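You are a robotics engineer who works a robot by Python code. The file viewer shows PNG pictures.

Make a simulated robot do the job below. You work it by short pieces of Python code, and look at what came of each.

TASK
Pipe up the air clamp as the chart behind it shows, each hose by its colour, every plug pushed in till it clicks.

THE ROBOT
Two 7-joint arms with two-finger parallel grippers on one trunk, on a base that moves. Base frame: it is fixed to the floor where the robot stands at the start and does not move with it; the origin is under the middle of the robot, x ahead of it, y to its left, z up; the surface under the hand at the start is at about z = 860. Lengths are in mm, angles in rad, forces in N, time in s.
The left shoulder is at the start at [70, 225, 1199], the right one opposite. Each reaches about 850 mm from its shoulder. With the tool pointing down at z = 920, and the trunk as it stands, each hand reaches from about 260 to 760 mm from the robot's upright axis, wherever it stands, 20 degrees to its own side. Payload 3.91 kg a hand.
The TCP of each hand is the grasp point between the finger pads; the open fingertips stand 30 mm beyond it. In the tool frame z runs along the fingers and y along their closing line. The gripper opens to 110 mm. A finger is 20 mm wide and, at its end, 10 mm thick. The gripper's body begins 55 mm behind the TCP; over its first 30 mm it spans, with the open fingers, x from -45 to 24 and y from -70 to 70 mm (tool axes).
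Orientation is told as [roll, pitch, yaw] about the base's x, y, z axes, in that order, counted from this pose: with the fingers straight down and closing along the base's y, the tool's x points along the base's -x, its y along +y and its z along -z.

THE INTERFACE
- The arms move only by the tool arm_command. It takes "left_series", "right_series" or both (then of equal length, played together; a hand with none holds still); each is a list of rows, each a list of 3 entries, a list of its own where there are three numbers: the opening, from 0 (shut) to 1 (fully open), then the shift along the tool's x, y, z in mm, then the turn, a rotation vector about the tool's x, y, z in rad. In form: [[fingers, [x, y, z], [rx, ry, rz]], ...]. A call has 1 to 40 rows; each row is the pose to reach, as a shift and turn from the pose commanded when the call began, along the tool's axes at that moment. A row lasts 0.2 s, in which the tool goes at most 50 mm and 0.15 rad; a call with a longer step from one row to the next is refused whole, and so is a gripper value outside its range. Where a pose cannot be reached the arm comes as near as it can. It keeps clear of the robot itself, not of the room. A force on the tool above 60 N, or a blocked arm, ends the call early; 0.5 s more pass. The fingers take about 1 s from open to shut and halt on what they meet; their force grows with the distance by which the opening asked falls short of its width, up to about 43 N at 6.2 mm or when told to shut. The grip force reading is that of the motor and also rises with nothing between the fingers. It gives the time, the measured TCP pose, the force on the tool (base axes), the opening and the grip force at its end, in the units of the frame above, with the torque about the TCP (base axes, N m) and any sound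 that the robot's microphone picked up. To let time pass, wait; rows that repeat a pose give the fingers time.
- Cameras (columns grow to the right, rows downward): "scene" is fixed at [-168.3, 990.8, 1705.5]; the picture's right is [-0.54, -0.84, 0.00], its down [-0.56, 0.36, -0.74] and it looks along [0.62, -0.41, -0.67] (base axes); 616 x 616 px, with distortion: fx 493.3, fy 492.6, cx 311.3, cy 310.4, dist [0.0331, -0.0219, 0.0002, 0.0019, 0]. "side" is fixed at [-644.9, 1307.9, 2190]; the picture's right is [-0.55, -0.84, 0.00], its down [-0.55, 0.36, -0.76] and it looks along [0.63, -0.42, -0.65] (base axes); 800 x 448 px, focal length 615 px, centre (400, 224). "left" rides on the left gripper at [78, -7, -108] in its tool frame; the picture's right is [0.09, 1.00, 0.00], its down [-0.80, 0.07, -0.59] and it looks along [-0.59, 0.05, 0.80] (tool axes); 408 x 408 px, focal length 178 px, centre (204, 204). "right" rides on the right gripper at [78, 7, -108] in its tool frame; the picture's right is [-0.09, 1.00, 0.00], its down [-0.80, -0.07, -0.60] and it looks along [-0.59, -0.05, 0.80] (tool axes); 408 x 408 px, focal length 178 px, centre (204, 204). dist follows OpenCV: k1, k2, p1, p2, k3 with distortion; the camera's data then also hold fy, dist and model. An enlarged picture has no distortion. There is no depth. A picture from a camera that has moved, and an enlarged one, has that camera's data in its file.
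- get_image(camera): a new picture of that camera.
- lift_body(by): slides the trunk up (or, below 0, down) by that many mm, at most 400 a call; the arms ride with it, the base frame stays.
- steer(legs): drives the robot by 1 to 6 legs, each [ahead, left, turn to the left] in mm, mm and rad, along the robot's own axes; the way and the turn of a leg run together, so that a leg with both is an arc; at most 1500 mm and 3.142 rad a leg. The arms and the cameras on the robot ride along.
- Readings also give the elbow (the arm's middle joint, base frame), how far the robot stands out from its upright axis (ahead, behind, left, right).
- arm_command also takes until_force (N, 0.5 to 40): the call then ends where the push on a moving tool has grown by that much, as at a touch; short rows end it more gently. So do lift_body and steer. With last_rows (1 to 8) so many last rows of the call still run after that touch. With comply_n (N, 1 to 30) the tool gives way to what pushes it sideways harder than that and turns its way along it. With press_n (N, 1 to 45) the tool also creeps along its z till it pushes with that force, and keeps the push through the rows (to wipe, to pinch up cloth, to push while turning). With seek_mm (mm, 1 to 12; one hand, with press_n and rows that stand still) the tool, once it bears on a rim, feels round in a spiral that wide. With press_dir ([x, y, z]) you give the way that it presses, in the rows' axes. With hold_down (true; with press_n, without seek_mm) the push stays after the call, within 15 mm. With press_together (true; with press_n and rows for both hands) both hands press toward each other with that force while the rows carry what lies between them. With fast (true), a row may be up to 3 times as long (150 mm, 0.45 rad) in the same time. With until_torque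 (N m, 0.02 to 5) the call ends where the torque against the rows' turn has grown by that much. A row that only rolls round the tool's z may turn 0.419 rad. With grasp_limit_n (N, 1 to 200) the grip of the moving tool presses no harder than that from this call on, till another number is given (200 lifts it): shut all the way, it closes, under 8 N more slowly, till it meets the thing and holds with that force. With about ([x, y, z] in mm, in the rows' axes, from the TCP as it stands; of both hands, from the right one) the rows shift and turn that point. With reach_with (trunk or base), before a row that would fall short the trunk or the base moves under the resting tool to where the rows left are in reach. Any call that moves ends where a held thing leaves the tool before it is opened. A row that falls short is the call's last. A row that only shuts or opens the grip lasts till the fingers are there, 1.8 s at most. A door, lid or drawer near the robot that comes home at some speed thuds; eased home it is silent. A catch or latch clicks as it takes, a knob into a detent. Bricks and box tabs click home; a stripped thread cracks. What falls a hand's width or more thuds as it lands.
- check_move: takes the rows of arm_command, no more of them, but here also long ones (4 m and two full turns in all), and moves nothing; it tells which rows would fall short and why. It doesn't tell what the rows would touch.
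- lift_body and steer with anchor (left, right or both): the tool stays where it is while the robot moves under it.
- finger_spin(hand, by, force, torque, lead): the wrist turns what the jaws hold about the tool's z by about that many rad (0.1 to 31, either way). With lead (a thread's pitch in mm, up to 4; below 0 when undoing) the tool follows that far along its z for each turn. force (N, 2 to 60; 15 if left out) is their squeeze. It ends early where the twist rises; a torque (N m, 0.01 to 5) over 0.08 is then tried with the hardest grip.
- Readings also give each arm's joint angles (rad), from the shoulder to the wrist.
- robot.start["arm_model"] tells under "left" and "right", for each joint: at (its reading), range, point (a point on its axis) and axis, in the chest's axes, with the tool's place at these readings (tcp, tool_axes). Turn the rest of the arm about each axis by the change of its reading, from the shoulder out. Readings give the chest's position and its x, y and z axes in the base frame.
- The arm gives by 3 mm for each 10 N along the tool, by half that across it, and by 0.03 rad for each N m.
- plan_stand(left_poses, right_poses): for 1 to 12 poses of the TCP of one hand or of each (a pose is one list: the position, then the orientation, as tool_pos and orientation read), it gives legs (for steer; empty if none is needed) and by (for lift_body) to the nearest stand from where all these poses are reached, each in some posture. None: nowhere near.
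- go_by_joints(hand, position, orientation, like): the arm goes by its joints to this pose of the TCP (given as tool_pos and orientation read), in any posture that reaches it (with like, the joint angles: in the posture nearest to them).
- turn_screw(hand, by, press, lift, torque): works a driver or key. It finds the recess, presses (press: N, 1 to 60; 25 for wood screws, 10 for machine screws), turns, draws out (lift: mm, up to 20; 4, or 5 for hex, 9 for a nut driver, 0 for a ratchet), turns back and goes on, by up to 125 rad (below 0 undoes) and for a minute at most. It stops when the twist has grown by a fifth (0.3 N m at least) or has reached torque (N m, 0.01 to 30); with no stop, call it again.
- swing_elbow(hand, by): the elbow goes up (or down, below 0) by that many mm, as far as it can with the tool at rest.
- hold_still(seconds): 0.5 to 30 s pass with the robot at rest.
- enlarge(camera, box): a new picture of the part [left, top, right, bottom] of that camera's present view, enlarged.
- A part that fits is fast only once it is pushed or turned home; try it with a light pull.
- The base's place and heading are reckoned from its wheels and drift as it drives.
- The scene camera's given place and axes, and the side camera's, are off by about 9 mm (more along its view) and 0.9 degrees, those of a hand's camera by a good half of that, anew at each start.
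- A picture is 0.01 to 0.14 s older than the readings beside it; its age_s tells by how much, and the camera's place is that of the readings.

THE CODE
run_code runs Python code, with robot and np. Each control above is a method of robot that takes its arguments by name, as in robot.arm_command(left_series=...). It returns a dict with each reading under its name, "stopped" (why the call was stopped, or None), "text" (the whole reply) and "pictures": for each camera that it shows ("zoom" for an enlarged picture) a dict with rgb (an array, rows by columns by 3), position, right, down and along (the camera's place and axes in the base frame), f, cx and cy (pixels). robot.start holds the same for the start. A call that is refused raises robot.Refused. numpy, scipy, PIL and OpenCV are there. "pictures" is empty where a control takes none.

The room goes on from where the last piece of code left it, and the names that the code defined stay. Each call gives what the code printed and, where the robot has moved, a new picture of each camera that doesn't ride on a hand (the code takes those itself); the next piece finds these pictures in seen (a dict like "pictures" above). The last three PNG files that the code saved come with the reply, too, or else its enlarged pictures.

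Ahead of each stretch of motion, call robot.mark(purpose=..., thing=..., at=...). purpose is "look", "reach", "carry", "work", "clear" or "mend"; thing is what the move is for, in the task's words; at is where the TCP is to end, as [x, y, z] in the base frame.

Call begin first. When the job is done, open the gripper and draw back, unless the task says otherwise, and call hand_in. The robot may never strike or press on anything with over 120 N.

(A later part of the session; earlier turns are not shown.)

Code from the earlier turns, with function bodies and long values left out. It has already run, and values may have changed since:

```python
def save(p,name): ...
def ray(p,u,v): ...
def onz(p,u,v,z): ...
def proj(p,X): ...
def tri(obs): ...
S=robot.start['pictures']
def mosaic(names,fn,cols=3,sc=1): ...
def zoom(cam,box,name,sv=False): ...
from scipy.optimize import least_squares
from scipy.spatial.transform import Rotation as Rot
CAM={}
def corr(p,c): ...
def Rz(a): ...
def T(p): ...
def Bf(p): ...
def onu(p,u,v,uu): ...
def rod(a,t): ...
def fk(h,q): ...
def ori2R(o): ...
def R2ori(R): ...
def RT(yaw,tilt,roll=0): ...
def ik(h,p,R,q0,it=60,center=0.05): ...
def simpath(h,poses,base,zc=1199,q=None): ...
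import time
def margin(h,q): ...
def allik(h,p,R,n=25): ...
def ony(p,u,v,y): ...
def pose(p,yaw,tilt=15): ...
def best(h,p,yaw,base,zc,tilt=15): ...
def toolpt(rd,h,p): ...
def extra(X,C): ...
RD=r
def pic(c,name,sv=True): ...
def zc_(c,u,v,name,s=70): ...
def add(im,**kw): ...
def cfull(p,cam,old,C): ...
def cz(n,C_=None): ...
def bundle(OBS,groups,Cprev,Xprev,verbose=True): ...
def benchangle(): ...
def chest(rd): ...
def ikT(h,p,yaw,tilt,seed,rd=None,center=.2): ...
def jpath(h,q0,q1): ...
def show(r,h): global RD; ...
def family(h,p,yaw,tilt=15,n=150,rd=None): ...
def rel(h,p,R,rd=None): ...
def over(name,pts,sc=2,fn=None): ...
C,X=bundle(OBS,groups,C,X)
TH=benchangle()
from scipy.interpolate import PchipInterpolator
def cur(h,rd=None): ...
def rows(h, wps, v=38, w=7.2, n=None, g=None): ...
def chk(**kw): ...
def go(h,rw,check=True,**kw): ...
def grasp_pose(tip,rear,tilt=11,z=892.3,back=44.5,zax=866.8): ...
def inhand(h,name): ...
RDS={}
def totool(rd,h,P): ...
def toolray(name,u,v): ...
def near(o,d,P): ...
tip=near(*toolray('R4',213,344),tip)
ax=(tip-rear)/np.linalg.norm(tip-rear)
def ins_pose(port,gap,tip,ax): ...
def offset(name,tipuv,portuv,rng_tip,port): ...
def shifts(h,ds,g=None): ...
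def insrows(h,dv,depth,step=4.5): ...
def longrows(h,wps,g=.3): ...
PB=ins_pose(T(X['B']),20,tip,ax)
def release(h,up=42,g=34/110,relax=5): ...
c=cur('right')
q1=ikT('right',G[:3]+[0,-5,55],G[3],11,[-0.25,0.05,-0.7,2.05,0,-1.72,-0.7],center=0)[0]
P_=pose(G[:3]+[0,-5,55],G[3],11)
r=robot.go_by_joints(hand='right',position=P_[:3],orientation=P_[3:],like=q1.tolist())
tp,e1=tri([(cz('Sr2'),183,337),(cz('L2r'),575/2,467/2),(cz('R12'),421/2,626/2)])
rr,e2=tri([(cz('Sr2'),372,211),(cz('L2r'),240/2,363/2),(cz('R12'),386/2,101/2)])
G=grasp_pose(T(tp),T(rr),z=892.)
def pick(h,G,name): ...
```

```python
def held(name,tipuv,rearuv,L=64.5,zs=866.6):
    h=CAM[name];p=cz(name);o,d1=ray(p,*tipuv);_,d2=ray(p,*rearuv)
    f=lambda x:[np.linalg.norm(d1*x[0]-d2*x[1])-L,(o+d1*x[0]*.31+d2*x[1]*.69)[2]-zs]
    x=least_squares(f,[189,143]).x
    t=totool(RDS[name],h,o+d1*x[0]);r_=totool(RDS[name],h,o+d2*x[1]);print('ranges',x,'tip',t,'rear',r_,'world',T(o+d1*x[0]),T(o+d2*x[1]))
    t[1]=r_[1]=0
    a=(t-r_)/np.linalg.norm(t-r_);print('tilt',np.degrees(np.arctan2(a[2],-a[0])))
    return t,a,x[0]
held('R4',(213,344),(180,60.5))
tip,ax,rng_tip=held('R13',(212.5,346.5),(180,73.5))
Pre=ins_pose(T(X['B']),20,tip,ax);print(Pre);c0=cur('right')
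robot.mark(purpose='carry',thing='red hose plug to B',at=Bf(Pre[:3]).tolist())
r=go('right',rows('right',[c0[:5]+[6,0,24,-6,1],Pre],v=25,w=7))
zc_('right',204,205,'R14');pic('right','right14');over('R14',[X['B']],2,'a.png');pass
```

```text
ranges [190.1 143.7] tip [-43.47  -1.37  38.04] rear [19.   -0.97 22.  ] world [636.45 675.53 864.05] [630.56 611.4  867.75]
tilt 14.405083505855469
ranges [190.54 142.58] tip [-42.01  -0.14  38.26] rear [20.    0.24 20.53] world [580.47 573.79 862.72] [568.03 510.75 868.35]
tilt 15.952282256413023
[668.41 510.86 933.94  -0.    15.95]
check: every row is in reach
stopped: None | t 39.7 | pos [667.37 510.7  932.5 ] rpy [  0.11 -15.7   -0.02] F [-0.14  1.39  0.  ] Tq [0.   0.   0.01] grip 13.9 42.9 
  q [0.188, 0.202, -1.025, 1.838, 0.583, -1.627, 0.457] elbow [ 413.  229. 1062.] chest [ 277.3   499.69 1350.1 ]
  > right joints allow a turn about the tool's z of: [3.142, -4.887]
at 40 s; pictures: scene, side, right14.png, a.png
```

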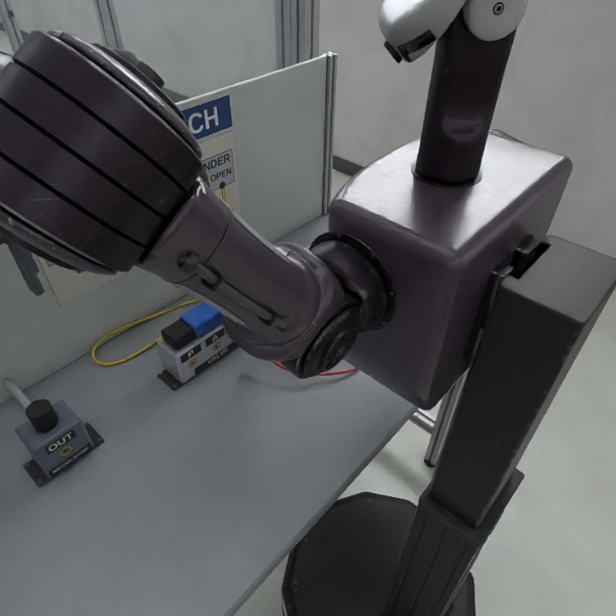

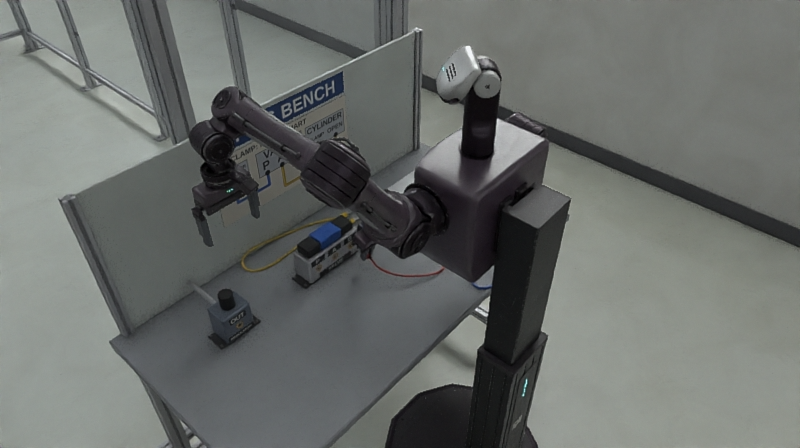

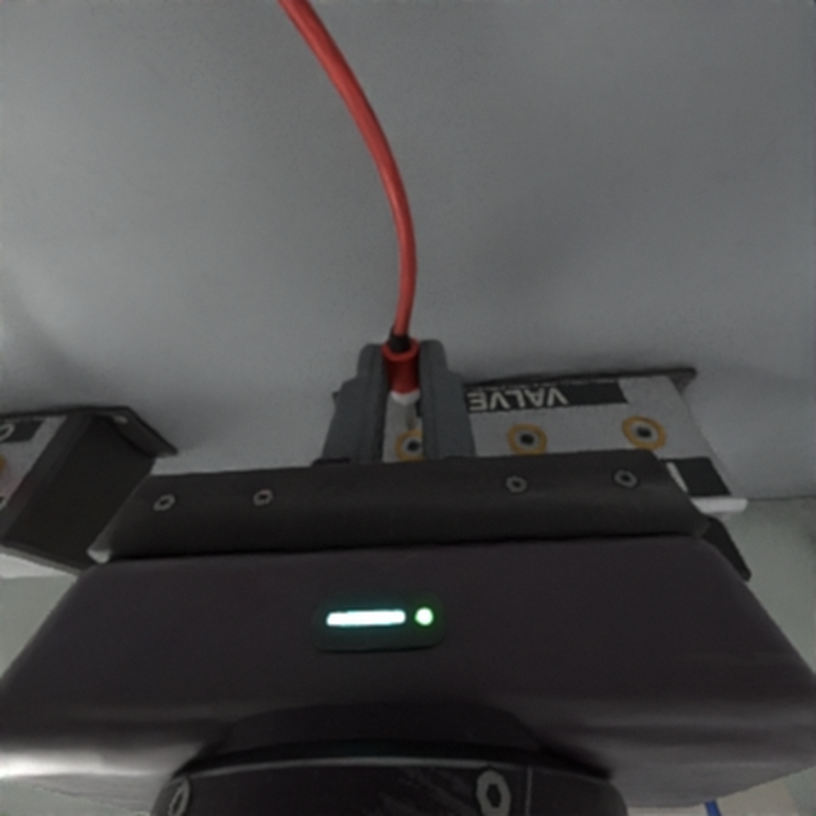

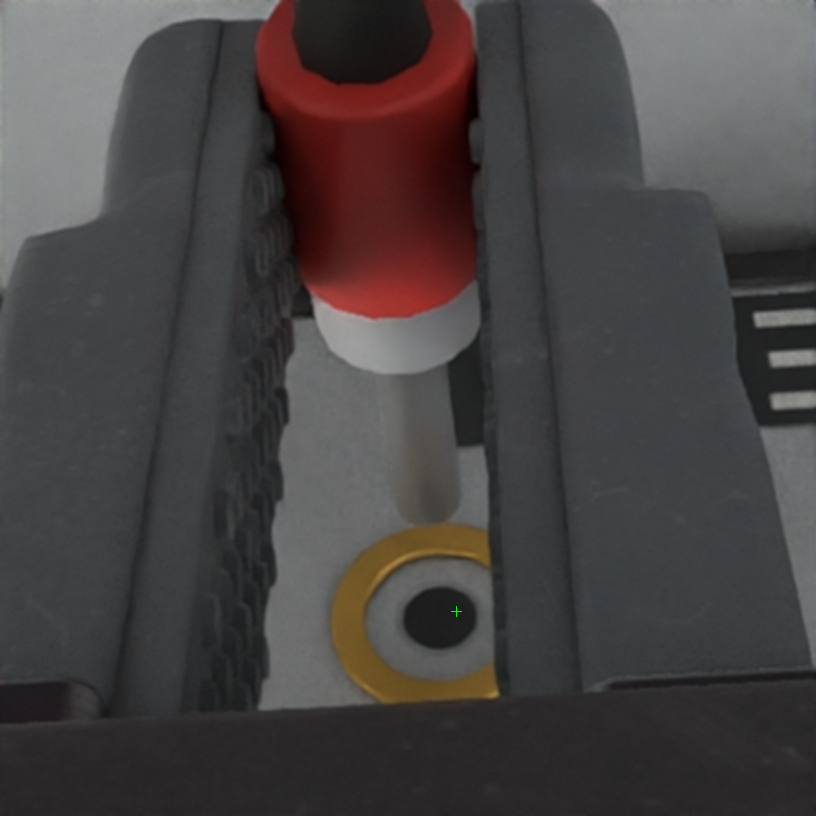

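```python
def insert(h,dv,what,name,depth=39.5):
    c0=cur(h)
    robot.mark(purpose='work',thing=what,at=Bf(c0[:3]+dv+[30,0,0]).tolist())
    r=go(h,insrows(h,dv,10),until_force=6)
    if r['stopped']: print('met something',cur(h)-c0);return False
    r=go(h,shifts(h,[(s_,0,0) for s_ in np.array([4.5,9,13,16.5,19.5,22.5,25,27.5,29.5])*(depth-10)/29.5]),until_force=30,check=False)
    c1=cur(h);print('depth',(c1-c0)[0]-dv[0])
    if 'heard' not in r['text']: print('no click');return False
    return tug(h,what)
def tug(h,what):
    c1=cur(h);f=-T(RD[h+'_contact_force'])[0];L=(f+8)*.55
    robot.mark(purpose='work',thing=what+', light pull',at=Bf(c1[:3]).tolist())
    r=go(h,shifts(h,[(-L*k,0,0) for k in (.35,.7,.9,1)]),check=False)
    print('moved in pull',(cur(h)-c1)[:3]);return True
dv=offset('R14',(427/2,495/2),(440/2,618/2),rng_tip,'B');print(dv)
ok=insert('right',dv,'red hose plug into B','R15')
zc_('right',204,195,'R15');over('R15',[],1.5,'a.png');pass
```

```text
tip [719.77 509.4  908.15] port [739.54 509.25 909.18] on plane [739.32 509.26 909.31]
[19.78 -0.15  1.02]
check: every row is in reach
stopped: None | t 41.8 | pos [696.39 511.05 932.7 ] rpy [  0.17 -15.87  -0.08] F [-1.93 -2.89  1.8 ] Tq [-0.04 -0.07 -0.03] grip 13.9 43.2 
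  q [0.201, 0.14, -0.942, 1.765, 0.552, -1.611, 0.403] elbow [ 415.  246. 1060.] chest [ 276.71  499.43 1350.2 ]
  > right joints allow a turn about the tool's z of: [3.316, -4.887]
stopped: None | t 44.1 | pos [717.06 510.78 933.5 ] rpy [ -0.11 -15.01   0.21] F [-20.96  -2.34   3.3 ] Tq [-0.05  0.14 -0.06] grip 13.9 43.5 
  q [0.218, 0.075, -0.866, 1.686, 0.515, -1.606, 0.353] elbow [ 421.  266. 1060.] chest [ 270.92  498.74 1349.5 ]
  > right joints allow a turn about the tool's z of: [3.491, -4.887]
  > heard: snap
depth 29.91026720853438
stopped: None | t 45.0 | pos [715.72 509.69 932.7 ] rpy [  0.29 -16.1    0.26] F [10.3   1.64 -2.1 ] Tq [-0.03 -0.17  0.08] grip 13.9 43.1 
  q [0.208, 0.106, -0.895, 1.724, 0.529, -1.59, 0.372] elbow [ 419.  257. 1060.] chest [ 279.09  499.82 1349.  ]
  > right joints allow a turn about the tool's z of: [3.316, -4.887]
moved in pull [-1.33 -1.09 -0.8 ]
at 45 s; pictures: scene, side, a.png
```

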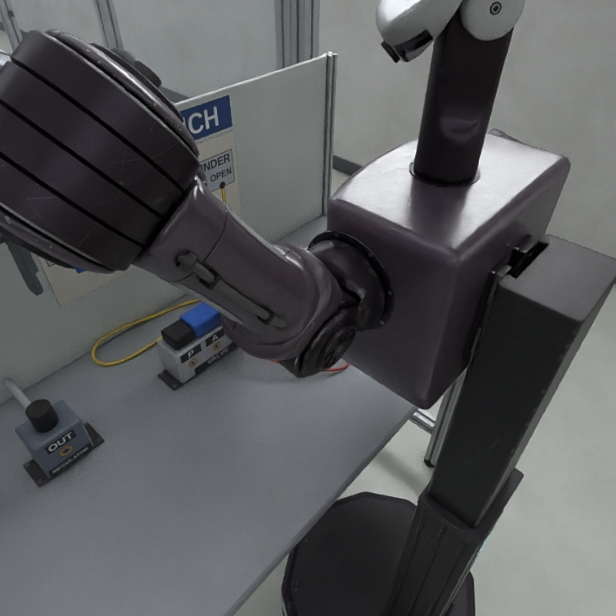

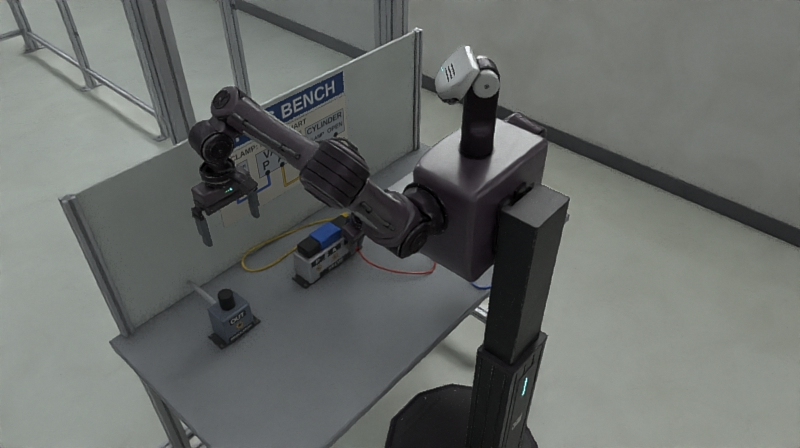

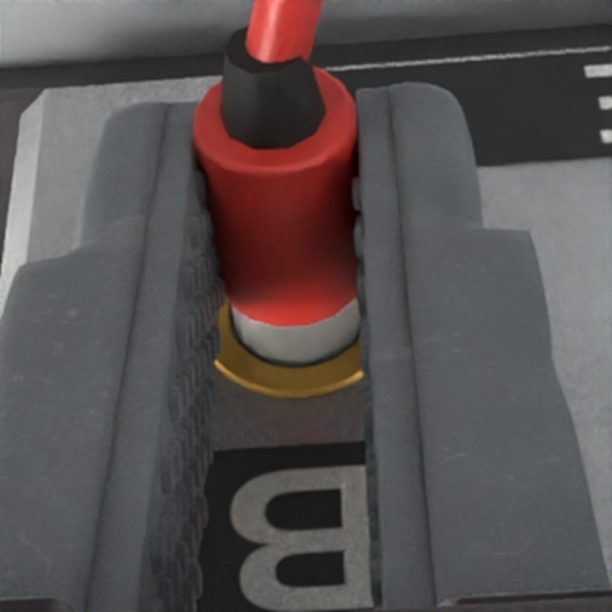

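```python
def boxpts(x,y,z,n=5):
    return np.array(np.meshgrid(np.linspace(*x,n),np.linspace(*y,n),np.linspace(*z,n))).reshape(3,-1).T
def handpts(h,g,plug=False):
    P=[boxpts((-10,10),(-g/2-10,g/2+10),(5,30)),boxpts((-11,11),(-g/2-19,g/2+19),(-55,5)),boxpts((-45,24),(-68,68),(-85,-55),8),boxpts((-45,35),(-62,62),(-115,-85)),boxpts((-45,45),(-45,45),(-230,-115)),boxpts((62,108),(-24,24),(-142,-96))]
    if plug: P.append(np.linspace([-46,0,39],[20,0,21],8))
    return np.vstack(P)
OBST={'valve':((739,809),(477,674),(860,947)),'sol':((748,800),(484,666),(860,986)),'cyl':((737,812),(55,292),(860,953)),'reg':((739,809),(881,970),(860,952)),'knob':((750,798),(901,950),(860,1007)),'wall':((977,1000),(-100,1300),(860,1400))}
def clearance(h,rw,g,plug=False):
    p0=np.array(RD[h+'_tool_pos']);Rr=ori2R(RD[h+'_orientation']);H=handpts(h,g,plug);out={}
    for i,(gg,s_,rv) in enumerate(rw):
        P=(p0+Rr@s_+H@(Rr@Rot.from_rotvec(rv).as_matrix()).T)@Rz(TH)
        for k,b in OBST.items():
            b=np.array(b);d=np.linalg.norm(np.maximum(0,np.maximum(b[:,0]-P,P-b[:,1])),axis=1).min()
            if d<out.get(k,(1e9,))[0]: out[k]=(round(float(d)),i)
    print('clear',{k:v for k,v in out.items() if v[0]<80});return min(v[0] for v in out.values())
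def yel(k):
    t=T(X[k+'t']);c=T(X[k+'c']);d=(t-c);d[2]=0;d/=np.linalg.norm(d);return c+d*44.5,c-d*20
G=grasp_pose(*yel('y2'));print(G)
c=cur('right')
robot.mark(purpose='clear',thing='red hose plug in B',at=Bf(c[:3]+[-14,0,42]).tolist())
release('right',g=31/110);pic('right','right16')
rw=rows('right',[(712,440,976,-25,14),(770,405,972,-62,12),G+[0,4,55,0,0]],v=28,w=7)
assert clearance('right',rw,31)>10
robot.mark(purpose='reach',thing='yellow hose plug',at=Bf(G[:3]+[0,4,55]).tolist())
go('right',rw);pic('right','right17')
zc_('right',*proj(cz('right17'),(X['y1c']+X['y2c']+X['y2t']*.5+X['y1t']*.5)/3),'R17',84);over('R17',[X[k] for k in ['y1t','y2t','y1c','y2c']],2,'a.png');pass
```

```text
[850.85 407.42 892.3  -95.14  11.  ]
check: every row is in reach
stopped: None | t 46.7 | pos [700.74 510.27 976.2 ] rpy [  0.29 -15.64  -0.25] F [-0.85 -0.08 -0.8 ] Tq [ 0.01 -0.    0.01] grip 30.8 0.1 
  q [0.286, 0.155, -0.976, 1.834, 0.614, -1.738, 0.384] elbow [ 439.  244. 1068.] chest [ 275.92  499.96 1350.8 ]
  > right joints allow a turn about the tool's z of: [3.142, -0.175]
clear {'valve': (9, 2), 'sol': (19, 2), 'wall': (55, 14)}
Traceback (most recent call last):
  File "code39", line 23, in <module>
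    assert clearance('right',rw,31)>10
           ^^^^^^^^^^^^^^^^^^^^^^^^^^^
AssertionError
at 47 s; pictures: scene, side, right16.png
```

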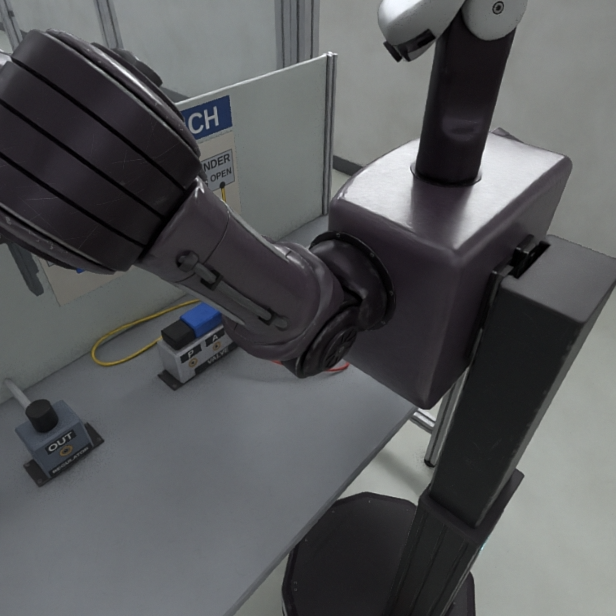

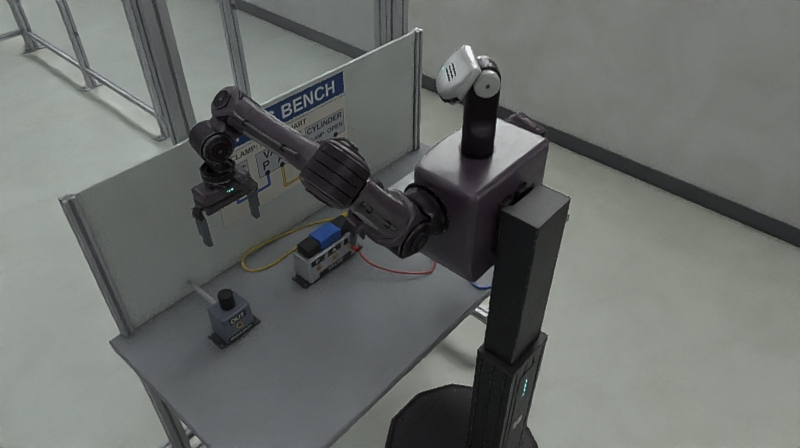

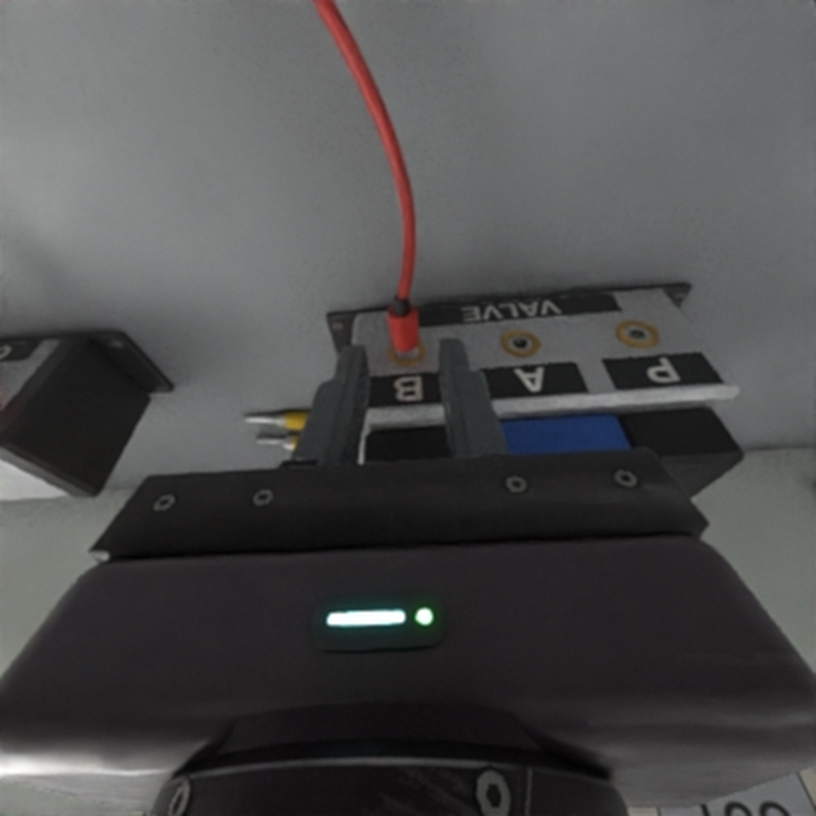

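```python
rw=rows('right',[(700,440,976,-22,14),(765,400,972,-60,12),G+[0,4,55,0,0]],v=28,w=7)
assert clearance('right',rw,31)>12
robot.mark(purpose='reach',thing='yellow hose plug',at=Bf(G[:3]+[0,4,55]).tolist())
go('right',rw);pic('right','right17')
zc_('right',*proj(cz('right17'),(X['y1c']+X['y2c']+X['y2t']*.5+X['y1t']*.5)/3),'R17',84);over('R17',[X[k] for k in ['y1t','y2t','y1c','y2c']],2,'a.png');pass
```

```text
clear {'valve': (17, 1), 'sol': (26, 1), 'wall': (55, 14)}
check: every row is in reach
stopped: None | t 50.1 | pos [851.51 411.52 943.9 ] rpy [  0.06 -11.   -94.96] F [-0.5  -0.69  0.5 ] Tq [-0.01  0.    0.02] grip 30.8 0.1 
  q [0.679, -0.096, -0.658, 0.972, 0.941, -1.792, 1.29] elbow [ 541.  314. 1127.] chest [ 277.51  498.59 1349.5 ]
  > right joints allow a turn about the tool's z of: [1.571, -1.396]
at 50 s; pictures: scene, side, right17.png, a.png
```

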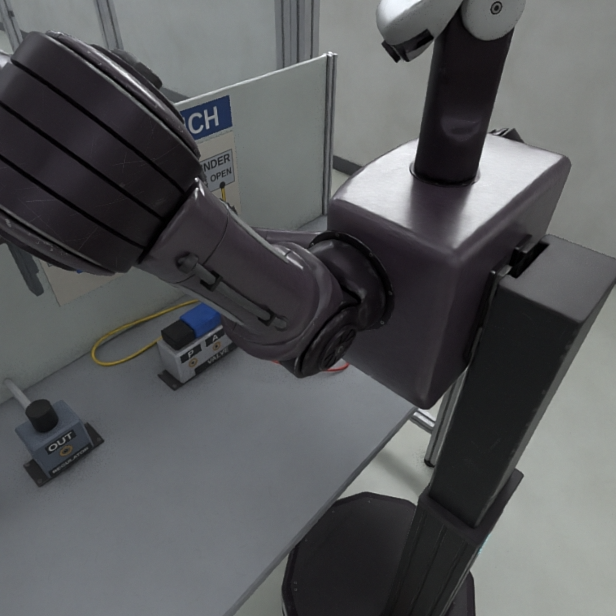

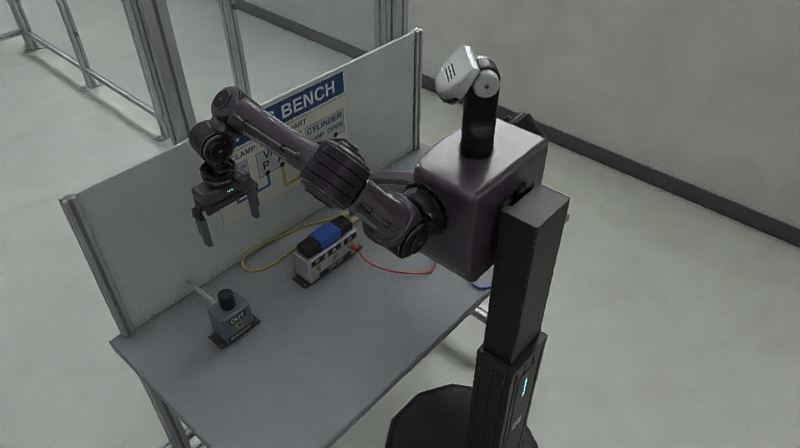

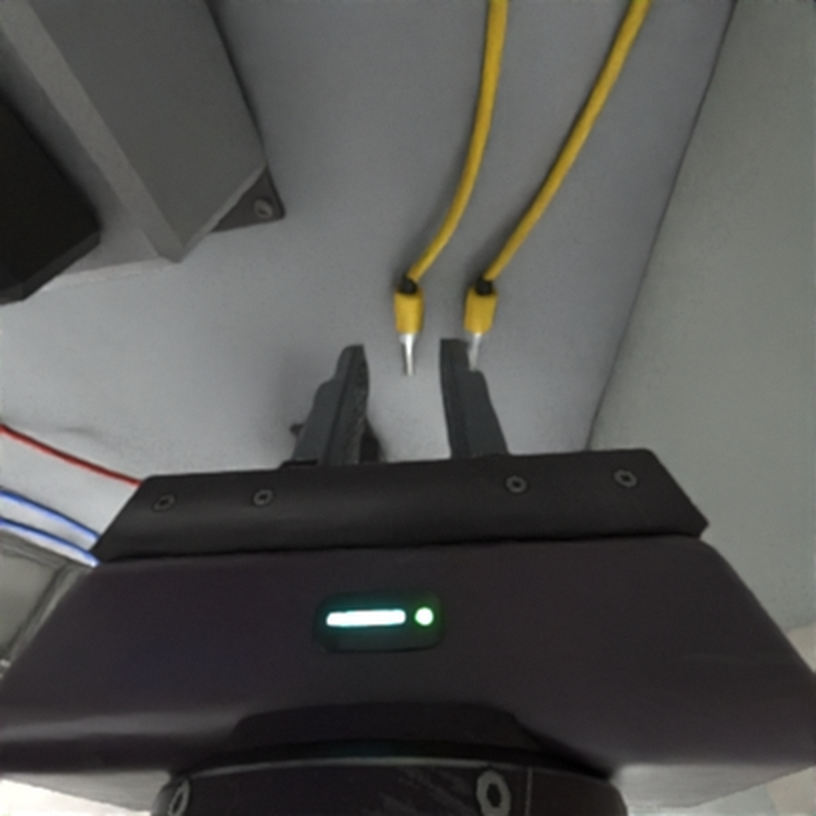

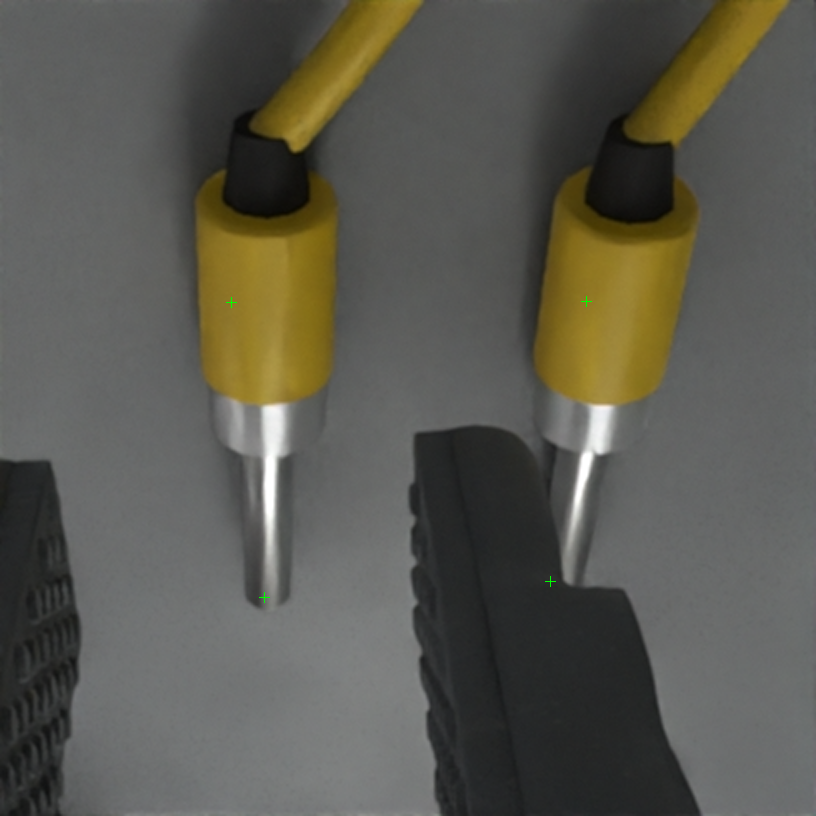

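```python
def lying(name,tipuv,rearuv,L=64.5,zs=866.6):
    p=cz(name);o,d1=ray(p,*tipuv);_,d2=ray(p,*rearuv)
    f=lambda x:[np.linalg.norm(d1*x[0]-d2*x[1])-L,(o+d1*x[0]*.31+d2*x[1]*.69)[2]-zs]
    x=least_squares(f,[(864-o[2])/d1[2],(868-o[2])/d2[2]]).x
    a,b=T(o+d1*x[0]),T(o+d2*x[1]);print('lying',a,b);return a,b
tp,rr=lying('R17',(134,293.5),(134,64))
a,e=tri([(cz('R17'),134,293.5),(cz('R1cy'),242,240),(cz('yel'),449,278)]);print(T(a),e)
a,e=tri([(cz('R17'),134,64),(cz('R1cy'),349,250),(cz('Ryel'),324,198)]);print(T(a),e)
G=grasp_pose(tp,rr,z=892.3);print(G)
print(clearance('right',rows('right',[G],v=20),31))
```

```text
lying [846.97 356.2  866.07] [857.59 419.82 866.84]
[846.69 356.12 865.19] [0.6, 0.3, 0.3]
[856.96 420.35 867.96] [0.7, 0.6, 0.5]
[855.11 404.98 892.3  -99.48  11.  ]
clear {'valve': (25, 4), 'sol': (16, 4), 'wall': (48, 4)}
16
at 50 s; pictures: none, as the robot has not moved
```

```python
G=grasp_pose(tp,rr,z=892.3,tilt=12)
robot.mark(purpose='reach',thing='yellow hose plug',at=Bf(G[:3]).tolist())
pick('right',G,'R18');over('R18',[Bf(tp),Bf(rr)],2,'a.png');pass
```

```text
check: every row is in reach
stopped: None | t 52.7 | pos [855.76 406.21 894.8 ] rpy [ -0.11 -12.26 -99.49] F [ 0.01 -0.73 -1.  ] Tq [ 0.04  0.02 -0.02] grip 13.9 42.6 
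  q [0.681, -0.197, -0.503, 0.757, 0.878, -1.576, 1.363] elbow [ 542.  338. 1135.] chest [ 277.66  498.76 1349.5 ]
  > right joints allow a turn about the tool's z of: [0.349, -6.283]
at 53 s; pictures: scene, side, a.png
```

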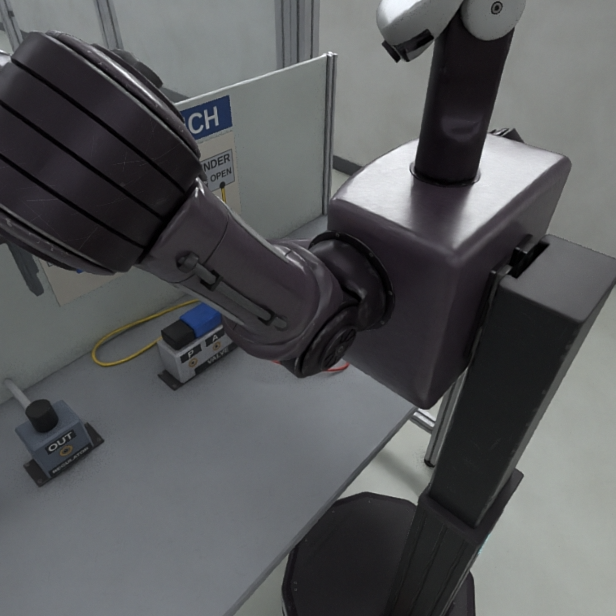

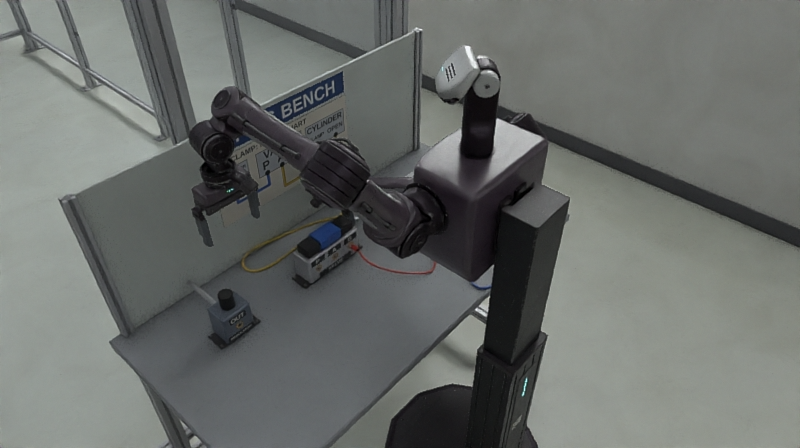

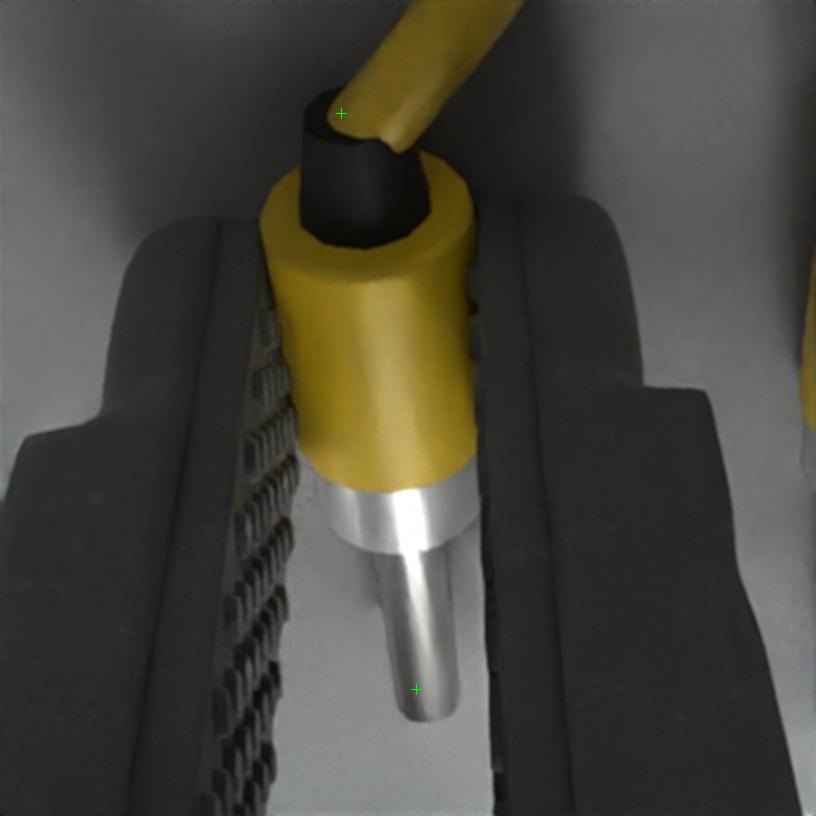

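```python
tip,ax,rng_tip=held('R18',(428/2,692/2),(362/2,115/2))
Pre=ins_pose(T(X['OPEN']),20,tip,ax);print(Pre);c0=cur('right')
wp=[(850,402,935,-100,12),(780,380,968,-100,12),(670,340,968,-85,12),(625,230,958,-45,13),Pre]
full=rows('right',wp,v=30);print(len(full));clearance('right',full,14,True);chk(right=full)
rw=rows('right',wp[:3],v=28)
assert clearance('right',rw,14,True)>10
robot.mark(purpose='carry',thing='yellow hose plug to OPEN',at=Bf(Pre[:3]).tolist())
go('right',rw);zc_('left',85,150,'L3',170);over('L3',[X['y1c']],2,'a.png');pass
```

```text
ranges [191.2  146.06] tip [-43.91   0.67  38.76] rear [19.01  0.99 24.56] world [847.91 355.67 866.25] [858.88 419.23 866.76]
tilt 12.717151482028115
[667.94 145.94 936.83  -0.    12.72]
22
clear {'valve': (28, 0), 'sol': (17, 0), 'cyl': (16, 21), 'wall': (48, 0)}
check: right hand would fall short: row 20 (row 20: the arm would meet the robot's body; short by 8.0 mm and 0.052 rad; another posture of the arm reaches the last pose; with reach_with the robot looks for a place from which the rows are in reach)
clear {'valve': (27, 0), 'sol': (16, 0), 'cyl': (23, 6), 'wall': (48, 0)}
check: every row is in reach
stopped: None | t 56.8 | pos [669.26 338.59 967.3 ] rpy [  0.23 -12.15 -85.28] F [ 0.09 -0.44 -0.4 ] Tq [ 0.02  0.01 -0.03] grip 13.9 43.2 
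  q [0.073, 0.365, -0.604, 2.007, 0.394, -1.988, 1.717] elbow [ 383.  179. 1068.] chest [ 276.18  498.64 1350.8 ]
  > right joints allow a turn about the tool's z of: [1.396, -1.222]
at 57 s; pictures: scene, side, a.png
```

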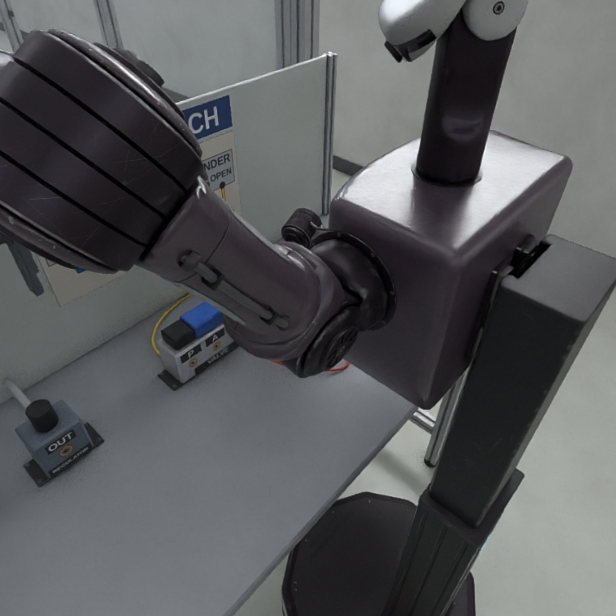

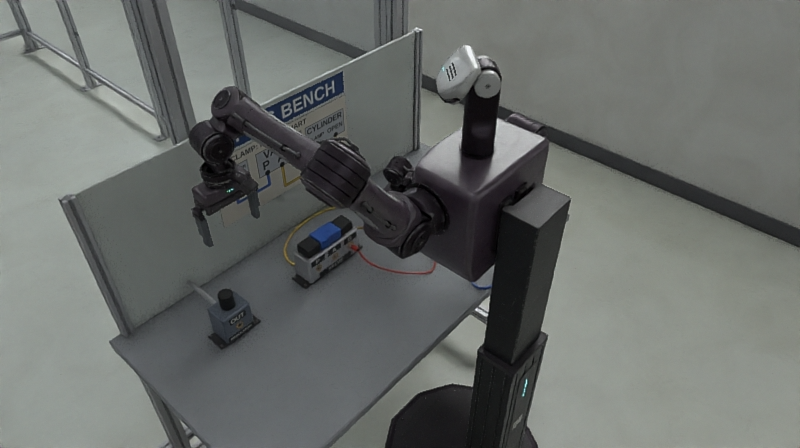

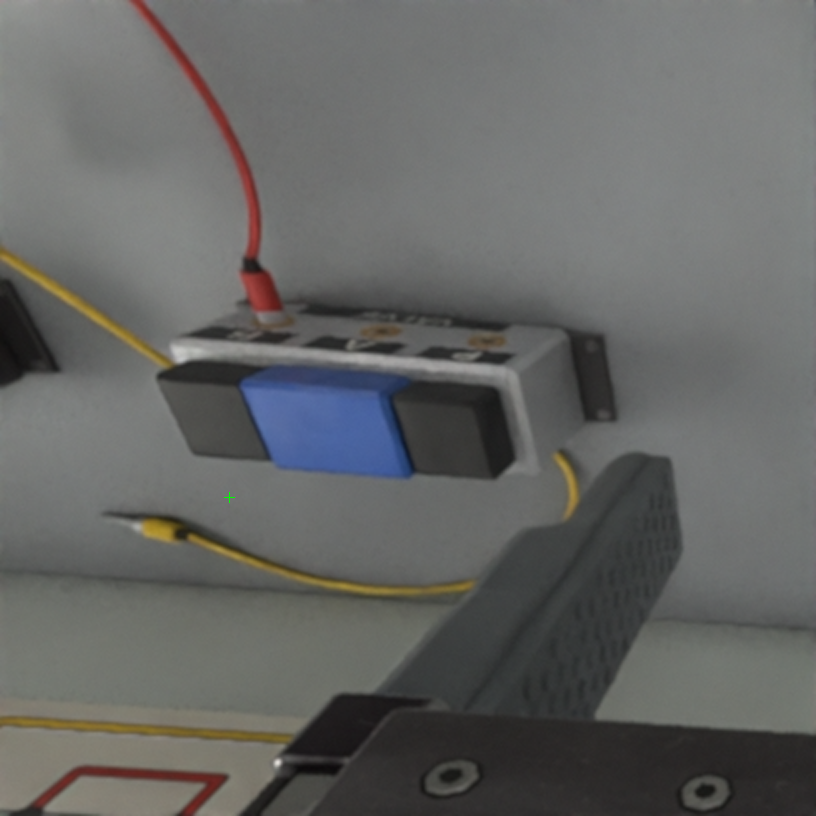

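```python
print('y1 now',T(onz(cz('L3'),108/2,517/2,865)),T(onz(cz('L3'),186/2,535/2,868)))
from scipy.interpolate import splprep,splev
def curve(name,pts,z=863,sc=2,n=200):
    Q=np.array([T(onz(cz(name),u/sc,v/sc,z)) for u,v in pts]);tck,_=splprep(Q[:,:2].T,s=0);C_=np.array(splev(np.linspace(0,1,n),tck)).T
    print(name,'len',np.linalg.norm(np.diff(C_,axis=0),axis=1).sum(),Q[:,:2].round().tolist());return C_
Y0=curve('right1',[(330,313),(350,323),(375,330),(400,329),(425,326),(455,320),(485,318),(510,322),(522,335),(521,350),(508,360),(480,364),(445,362),(410,358),(375,351),(350,341),(331,333)])
R0c=curve('right1',[(435,141),(415,131),(390,127),(360,129),(330,130),(300,126),(275,110),(262,85),(264,60),(280,47),(305,43),(335,51),(370,67),(405,84),(436,101)])
Y1=curve('L3',[(186,535),(240,558),(300,578),(370,591),(430,591),(475,585),(570,515),(574,485),(560,455)])
zoom('side',[260,185,520,330],'Dn',True);CAM['Dn']='side';pic('right','right19');pass
```

```text
y1 now [919.6  288.52 865.  ] [928.7  344.57 868.  ]
right1 len 776.9328632492263 [[861.0, 419.0], [882.0, 451.0], [899.0, 494.0], [900.0, 540.0], [898.0, 585.0], [891.0, 640.0], [891.0, 693.0], [902.0, 738.0], [929.0, 762.0], [960.0, 764.0], [980.0, 741.0], [984.0, 688.0], [975.0, 620.0], [961.0, 553.0], [941.0, 488.0], [917.0, 445.0], [898.0, 413.0]]
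right1 len 497.778535260128 [[631.0, 612.0], [618.0, 586.0], [612.0, 553.0], [610.0, 512.0], [608.0, 472.0], [601.0, 432.0], [582.0, 404.0], [557.0, 395.0], [535.0, 405.0], [525.0, 428.0], [524.0, 459.0], [534.0, 494.0], [551.0, 534.0], [570.0, 576.0], [590.0, 615.0]]
L3 len 397.4620865126609 [[932.0, 340.0], [950.0, 373.0], [965.0, 414.0], [973.0, 467.0], [968.0, 517.0], [959.0, 556.0], [886.0, 647.0], [860.0, 655.0], [836.0, 649.0]]
at 57 s; pictures: Dn.png, right19.png
```

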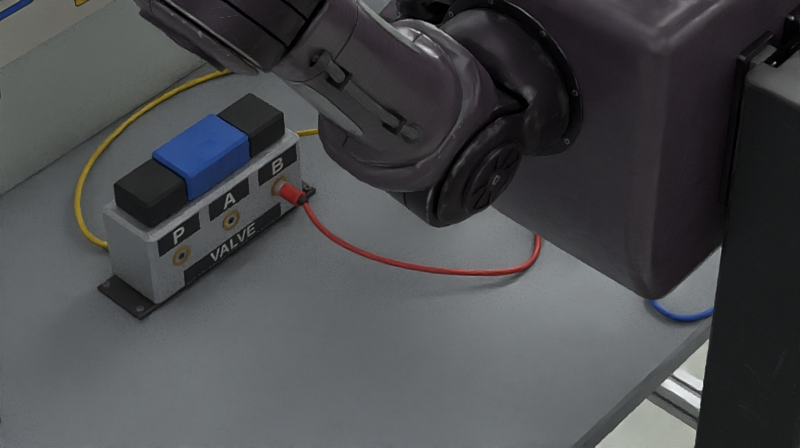

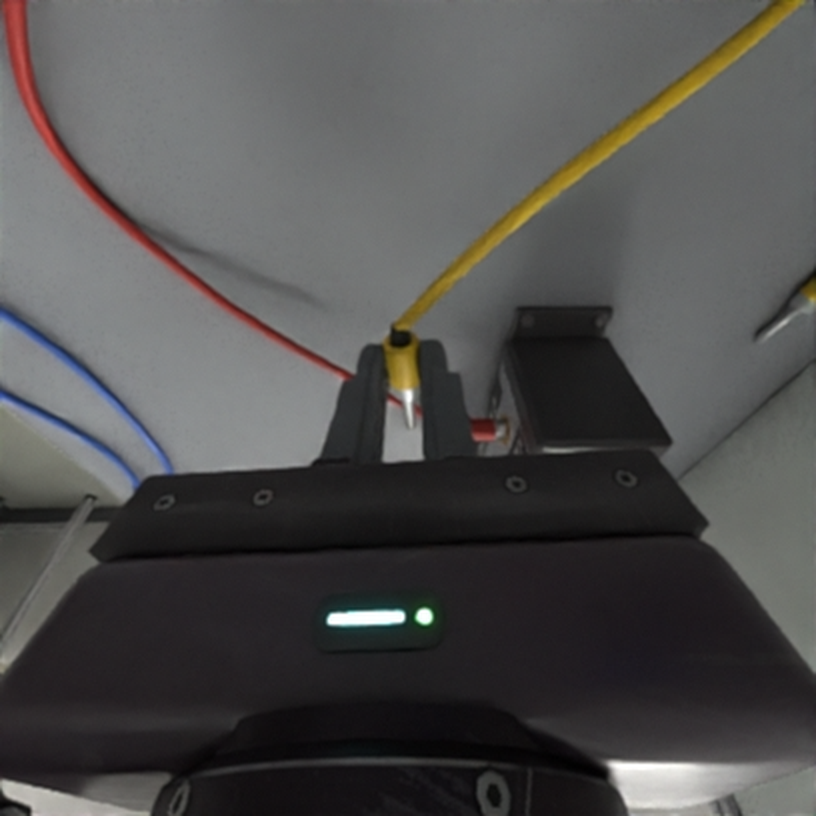

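```python
import scipy.linalg as sla
def resample(P,n):
    P=np.array(P,float);s=np.r_[0,np.cumsum(np.linalg.norm(np.diff(P,axis=0),axis=1))]
    return np.array([np.interp(np.linspace(0,s[-1],n),s,P[:,k]) for k in range(P.shape[1])]).T
BOX=[np.array(OBST[k],float) for k in ['valve','sol','cyl','reg']]+[np.array(((977,1200),(-300,1500),(800,1400)),float)]
class Rod:
    def __init__(s,curve2d,d0,d1,Lg=70,mu=.6,mp=150,al=0.,l=24):
        L=np.linalg.norm(np.diff(curve2d,axis=0),axis=1).sum();n=int(round(L/l));P=resample(curve2d,n+1);s.l=l=L/n
        d0=np.array([np.cos(np.radians(d0)),np.sin(np.radians(d0))]);d1=np.array([np.cos(np.radians(d1)),np.sin(np.radians(d1))])
        P=np.vstack([P[0]+d0*l,P,P[-1]+d1*l,P[-1]+2*d1*l,P[-1]+3*d1*l]);P[:,0]=np.minimum(P[:,0],973)
        s.x=np.c_[P,np.full(len(P),863.)];N=s.N=len(P);s.mu=mu
        s.D=np.diff(np.eye(N),2,axis=0);s.k=np.full(N-2,Lg**3/l**3);s.k[-2:]*=50
        s.K=s.D.T@(s.k[:,None]*s.D);s.w=np.full(N,l);s.w[-4:]=np.array([.25,.6,.13,.02])*mp
        s.len=np.linalg.norm(np.diff(s.x,axis=0),axis=1)
        s.k0=al*np.sum((s.D@s.x)*s.nrm(s.x),axis=1)
        t=np.arange(2,N-1+1e-9,1/3);i=np.minimum(t.astype(int),N-2);s.S=np.zeros((len(t),N));s.S[np.arange(len(t)),i]=1-(t-i);s.S[np.arange(len(t)),i+1]=t-i
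        s.caps=None
    def nrm(s,x):
        t=x[2:]-x[:-2];t/=np.linalg.norm(t,axis=1)[:,None];return np.c_[-t[:,1],t[:,0],0*t[:,0]]
    def contacts(s,x):
        p=s.S@x;I=[];Nn=[];G=[]
        g=p[:,2]-863;m=g<2;I.append(np.where(m)[0]);Nn.append(np.tile([0,0,1.],(m.sum(),1)));G.append(g[m])
        for b in BOX:
            lo=b[:,0]+[10,10,-50];hi=b[:,1]-10;d=p-np.clip(p,lo,hi);r_=np.linalg.norm(d,axis=1)+1e-9;g=r_-13;m=g<2
            I.append(np.where(m)[0]);Nn.append(d[m]/r_[m,None]);G.append(g[m])
        if s.caps is not None:
            r_,j=s.tree.query(p);d=p-s.caps[j];g=r_-12;m=g<2;I.append(np.where(m)[0]);Nn.append(d[m]/r_[m,None]);G.append(g[m])
        I=np.concatenate(I);return I,np.vstack(Nn),np.concatenate(G),p[I]
    def step(s,rear,dirv,its=7):
        N=s.N;x0=s.x.copy();x=s.x.copy();kc=40.;c0=.15
        for it in range(its):
            I,n,g,p=s.contacts(x);Sm=s.S[I];p0=Sm@x0
            act=g<=0.02;fn=np.minimum(kc*np.maximum(-g,0),400)
            dp=p-p0;dt=dp-n*np.sum(dp*n,1)[:,None];c=s.mu*fn/np.maximum(np.linalg.norm(dt,axis=1),[3,1,.3,.1][min(it,3)])
            nn=n[:,:,None]*n[:,None,:];Wn=kc*act[:,None,None]*nn;Wt=c[:,None,None]*(np.eye(3)-nn)
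            A=np.zeros((N,3,N,3));W=Wn+Wt
            for a in range(3):
                for b in range(3): A[:,a,:,b]=Sm.T@(W[:,a,b,None]*Sm)
                A[:,a,:,a]+=s.K+c0*np.eye(N)
            rhs=c0*x0+s.D.T@((s.k*s.k0)[:,None]*s.nrm(x))+Sm.T@(np.einsum('iab,ib->ia',Wn,p-n*g[:,None])+np.einsum('iab,ib->ia',Wt,p0));rhs[:,2]-=s.w
            for j,tg in ((0,rear+dirv*s.l),(1,rear)):
                A[j,:,j,:]+=1e5*np.eye(3);rhs[j]+=1e5*tg
            t=np.diff(x,axis=0);t/=np.linalg.norm(t,axis=1)[:,None];J=np.zeros((N-1,N,3));ii=np.arange(N-1);J[ii,ii]=-t;J[ii,ii+1]=t;J=J.reshape(N-1,-1)
            x=sla.solve(A.reshape(3*N,-1)+3000*J.T@J,rhs.ravel()+3000*J.T@s.len,assume_a='pos',check_finite=False).reshape(N,3)
        s.x=x
    def run(s,W,ds=4):
        W=np.array([list(p)[:5] for p in W],float);c=np.r_[0,np.cumsum(np.maximum(np.linalg.norm(np.diff(W[:,:3],axis=0),axis=1),2.5*np.linalg.norm(np.diff(W[:,3:],axis=0),axis=1)))]
        for q in PchipInterpolator(c,W)(np.linspace(0,c[-1],int(c[-1]/ds)+2)):
            R=RT(q[3],q[4]);s.step(q[:3]+R@[19,0,23],R@[-.972,0,.235])
        return s
    def end(s):
        d=s.x[-1]-s.x[-4];return np.r_[s.x[-4],np.degrees(np.arctan2(d[1],d[0]))]
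redpath=[(631,625.8,890,85,11),(635,615,922,85,12),(655,500,938,72,14),(660,360,938,38,15),(667,247,935,0,14.7),(717,245,935,0,14.7)]
yelpath=[(855.7,406,891,-99.5,12),(850,402,935,-100,12),(780,380,968,-100,12),(670,340,968,-85,12)]
Y0c=Y0.copy();Y0c[:,0]=np.where(Y0c[:,0]>900,900+(Y0c[:,0]-900)*.86,Y0c[:,0])
print('want red (567,512,80) yellow (929,345,-99), apex w 655')
t0=time.time()
for al in [0,1]:
  for Lg in [50,70,90]:
    a=Rod(R0c,85,85,Lg=Lg,al=al).run(redpath);b=Rod(Y0c,-99.5,-99.5,Lg=Lg,al=al).run(yelpath)
    print(al,Lg,a.end().round(),b.end().round(),b.x[:,1].max().round(),b.x[:,0].max().round(),round(time.time()-t0,1))
```

```text
want red (567,512,80) yellow (929,345,-99), apex w 655
0 50 [586. 618. 862.  74.] [ 902.  411.  862. -108.] 699.0 974.0 0.4
0 70 [582. 618. 863.  66.] [ 903.  411.  863. -110.] 682.0 974.0 0.8
0 90 [575. 618. 863.  59.] [ 904.  411.  863. -110.] 681.0 975.0 1.2
1 50 [590. 615. 862.  85.] [898. 412. 862. -99.] 700.0 974.0 1.6
1 70 [590. 612. 863.  88.] [898. 412. 863. -99.] 684.0 974.0 1.9
1 90 [590. 600. 863.  87.] [ 898.  411.  863. -102.] 675.0 974.0 2.3
at 57 s; pictures: none, as the robot has not moved
```

```python
from scipy.spatial import cKDTree
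import itertools
redpath2=[(571,526,890,79,11),(577,526,916,73,12),(668,511,934,0,15),(717,511,934,0,15)]
Robs=np.array([T(onz(sc_,u,v,863))[:2] for sc_ in [cfull(S['scene'],'scene',True,C)] for u,v in [(300,383),(320,378),(340,374),(358,370)]]);print(Robs)
def score(Lg,mu,mp,al):
    a=Rod(R0c,85,85,Lg=Lg,al=al,mu=mu,mp=mp);b=Rod(Y0c,-99.5,-99.5,Lg=Lg,al=al,mu=mu,mp=mp)
    a.run(redpath,6);b.run(yelpath,6)
    ea=a.end()[[0,1,3]]-[567,512,80];eb=b.end()[[0,1,3]]-[929,345,-99]
    ec=cKDTree(resample(b.x[:,:2],300)).query(Y1[::20])[0];ed=cKDTree(resample(a.x[:,:2],300)).query(Robs)[0]
    return np.sqrt((ea**2).sum()+(eb**2).sum()+(ec**2).mean()+(ed**2).mean()),a.end().round(),b.end().round(),round(ec.mean()),round(ed.mean())
t0=time.time();out=[]
for prm in itertools.product([70,100,140],[.15,.3,.6],[40,120],[0,.3,.6,1]):
    out.append((prm,)+score(*prm))
for o in sorted(out,key=lambda o:o[1])[:14]:print(o)
print(time.time()-t0)
```

```text
[[558.15 500.68]
 [535.33 460.73]
 [510.23 422.17]
 [488.02 385.99]]
((100, 0.15, 120, 1), np.float64(48.07624982192541), array([596., 494., 863.,  71.]), array([ 913.,  338.,  863., -100.]), 13, 23)
((140, 0.6, 120, 1), np.float64(58.70739247130598), array([597., 523., 863.,  72.]), array([ 906.,  380.,  863., -109.]), 17, 8)
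((100, 0.3, 40, 1), np.float64(60.91901113859123), array([608., 503., 863.,  64.]), array([ 911.,  370.,  863., -106.]), 13, 18)
((140, 0.3, 120, 0.6), np.float64(74.24024728296092), array([536., 565., 863.,  81.]), array([ 940.,  365.,  863., -100.]), 10, 31)
((100, 0.3, 120, 1), np.float64(74.97872438488133), array([589., 542., 863.,  75.]), array([ 902.,  395.,  863., -115.]), 22, 2)
((100, 0.15, 40, 0.6), np.float64(79.46276803984718), array([526., 562., 863.,  83.]), array([948., 363., 863., -96.]), 9, 35)
((140, 0.6, 40, 1), np.float64(80.39195539383086), array([624., 479., 863.,  58.]), array([924., 351., 863., -95.]), 11, 35)
((100, 0.15, 120, 0.6), np.float64(80.66061121962237), array([555., 574., 863.,  77.]), array([ 921.,  381.,  863., -110.]), 17, 22)
((70, 0.15, 40, 1), np.float64(83.04921059213547), array([602., 538., 863.,  68.]), array([ 898.,  397.,  863., -116.]), 24, 3)
((140, 0.6, 40, 0.6), np.float64(84.02782150867202), array([558., 573., 863.,  74.]), array([ 928.,  390.,  863., -105.]), 19, 24)
((140, 0.3, 120, 1), np.float64(87.06102315202884), array([610., 465., 863.,  65.]), array([915., 320., 863., -92.]), 18, 44)
((100, 0.6, 40, 1), np.float64(95.4319171356317), array([604., 548., 863.,  67.]), array([ 896.,  406.,  863., -112.]), 31, 5)
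((100, 0.3, 40, 0.6), np.float64(97.29468095553942), array([570., 577., 863.,  71.]), array([ 909.,  401.,  863., -114.]), 27, 19)
((70, 0.15, 120, 1), np.float64(97.74942766715571), array([589., 570., 863.,  77.]), array([ 900.,  404.,  863., -114.]), 27, 8)
18.070598363876343
at 57 s; pictures: none, as the robot has not moved
```

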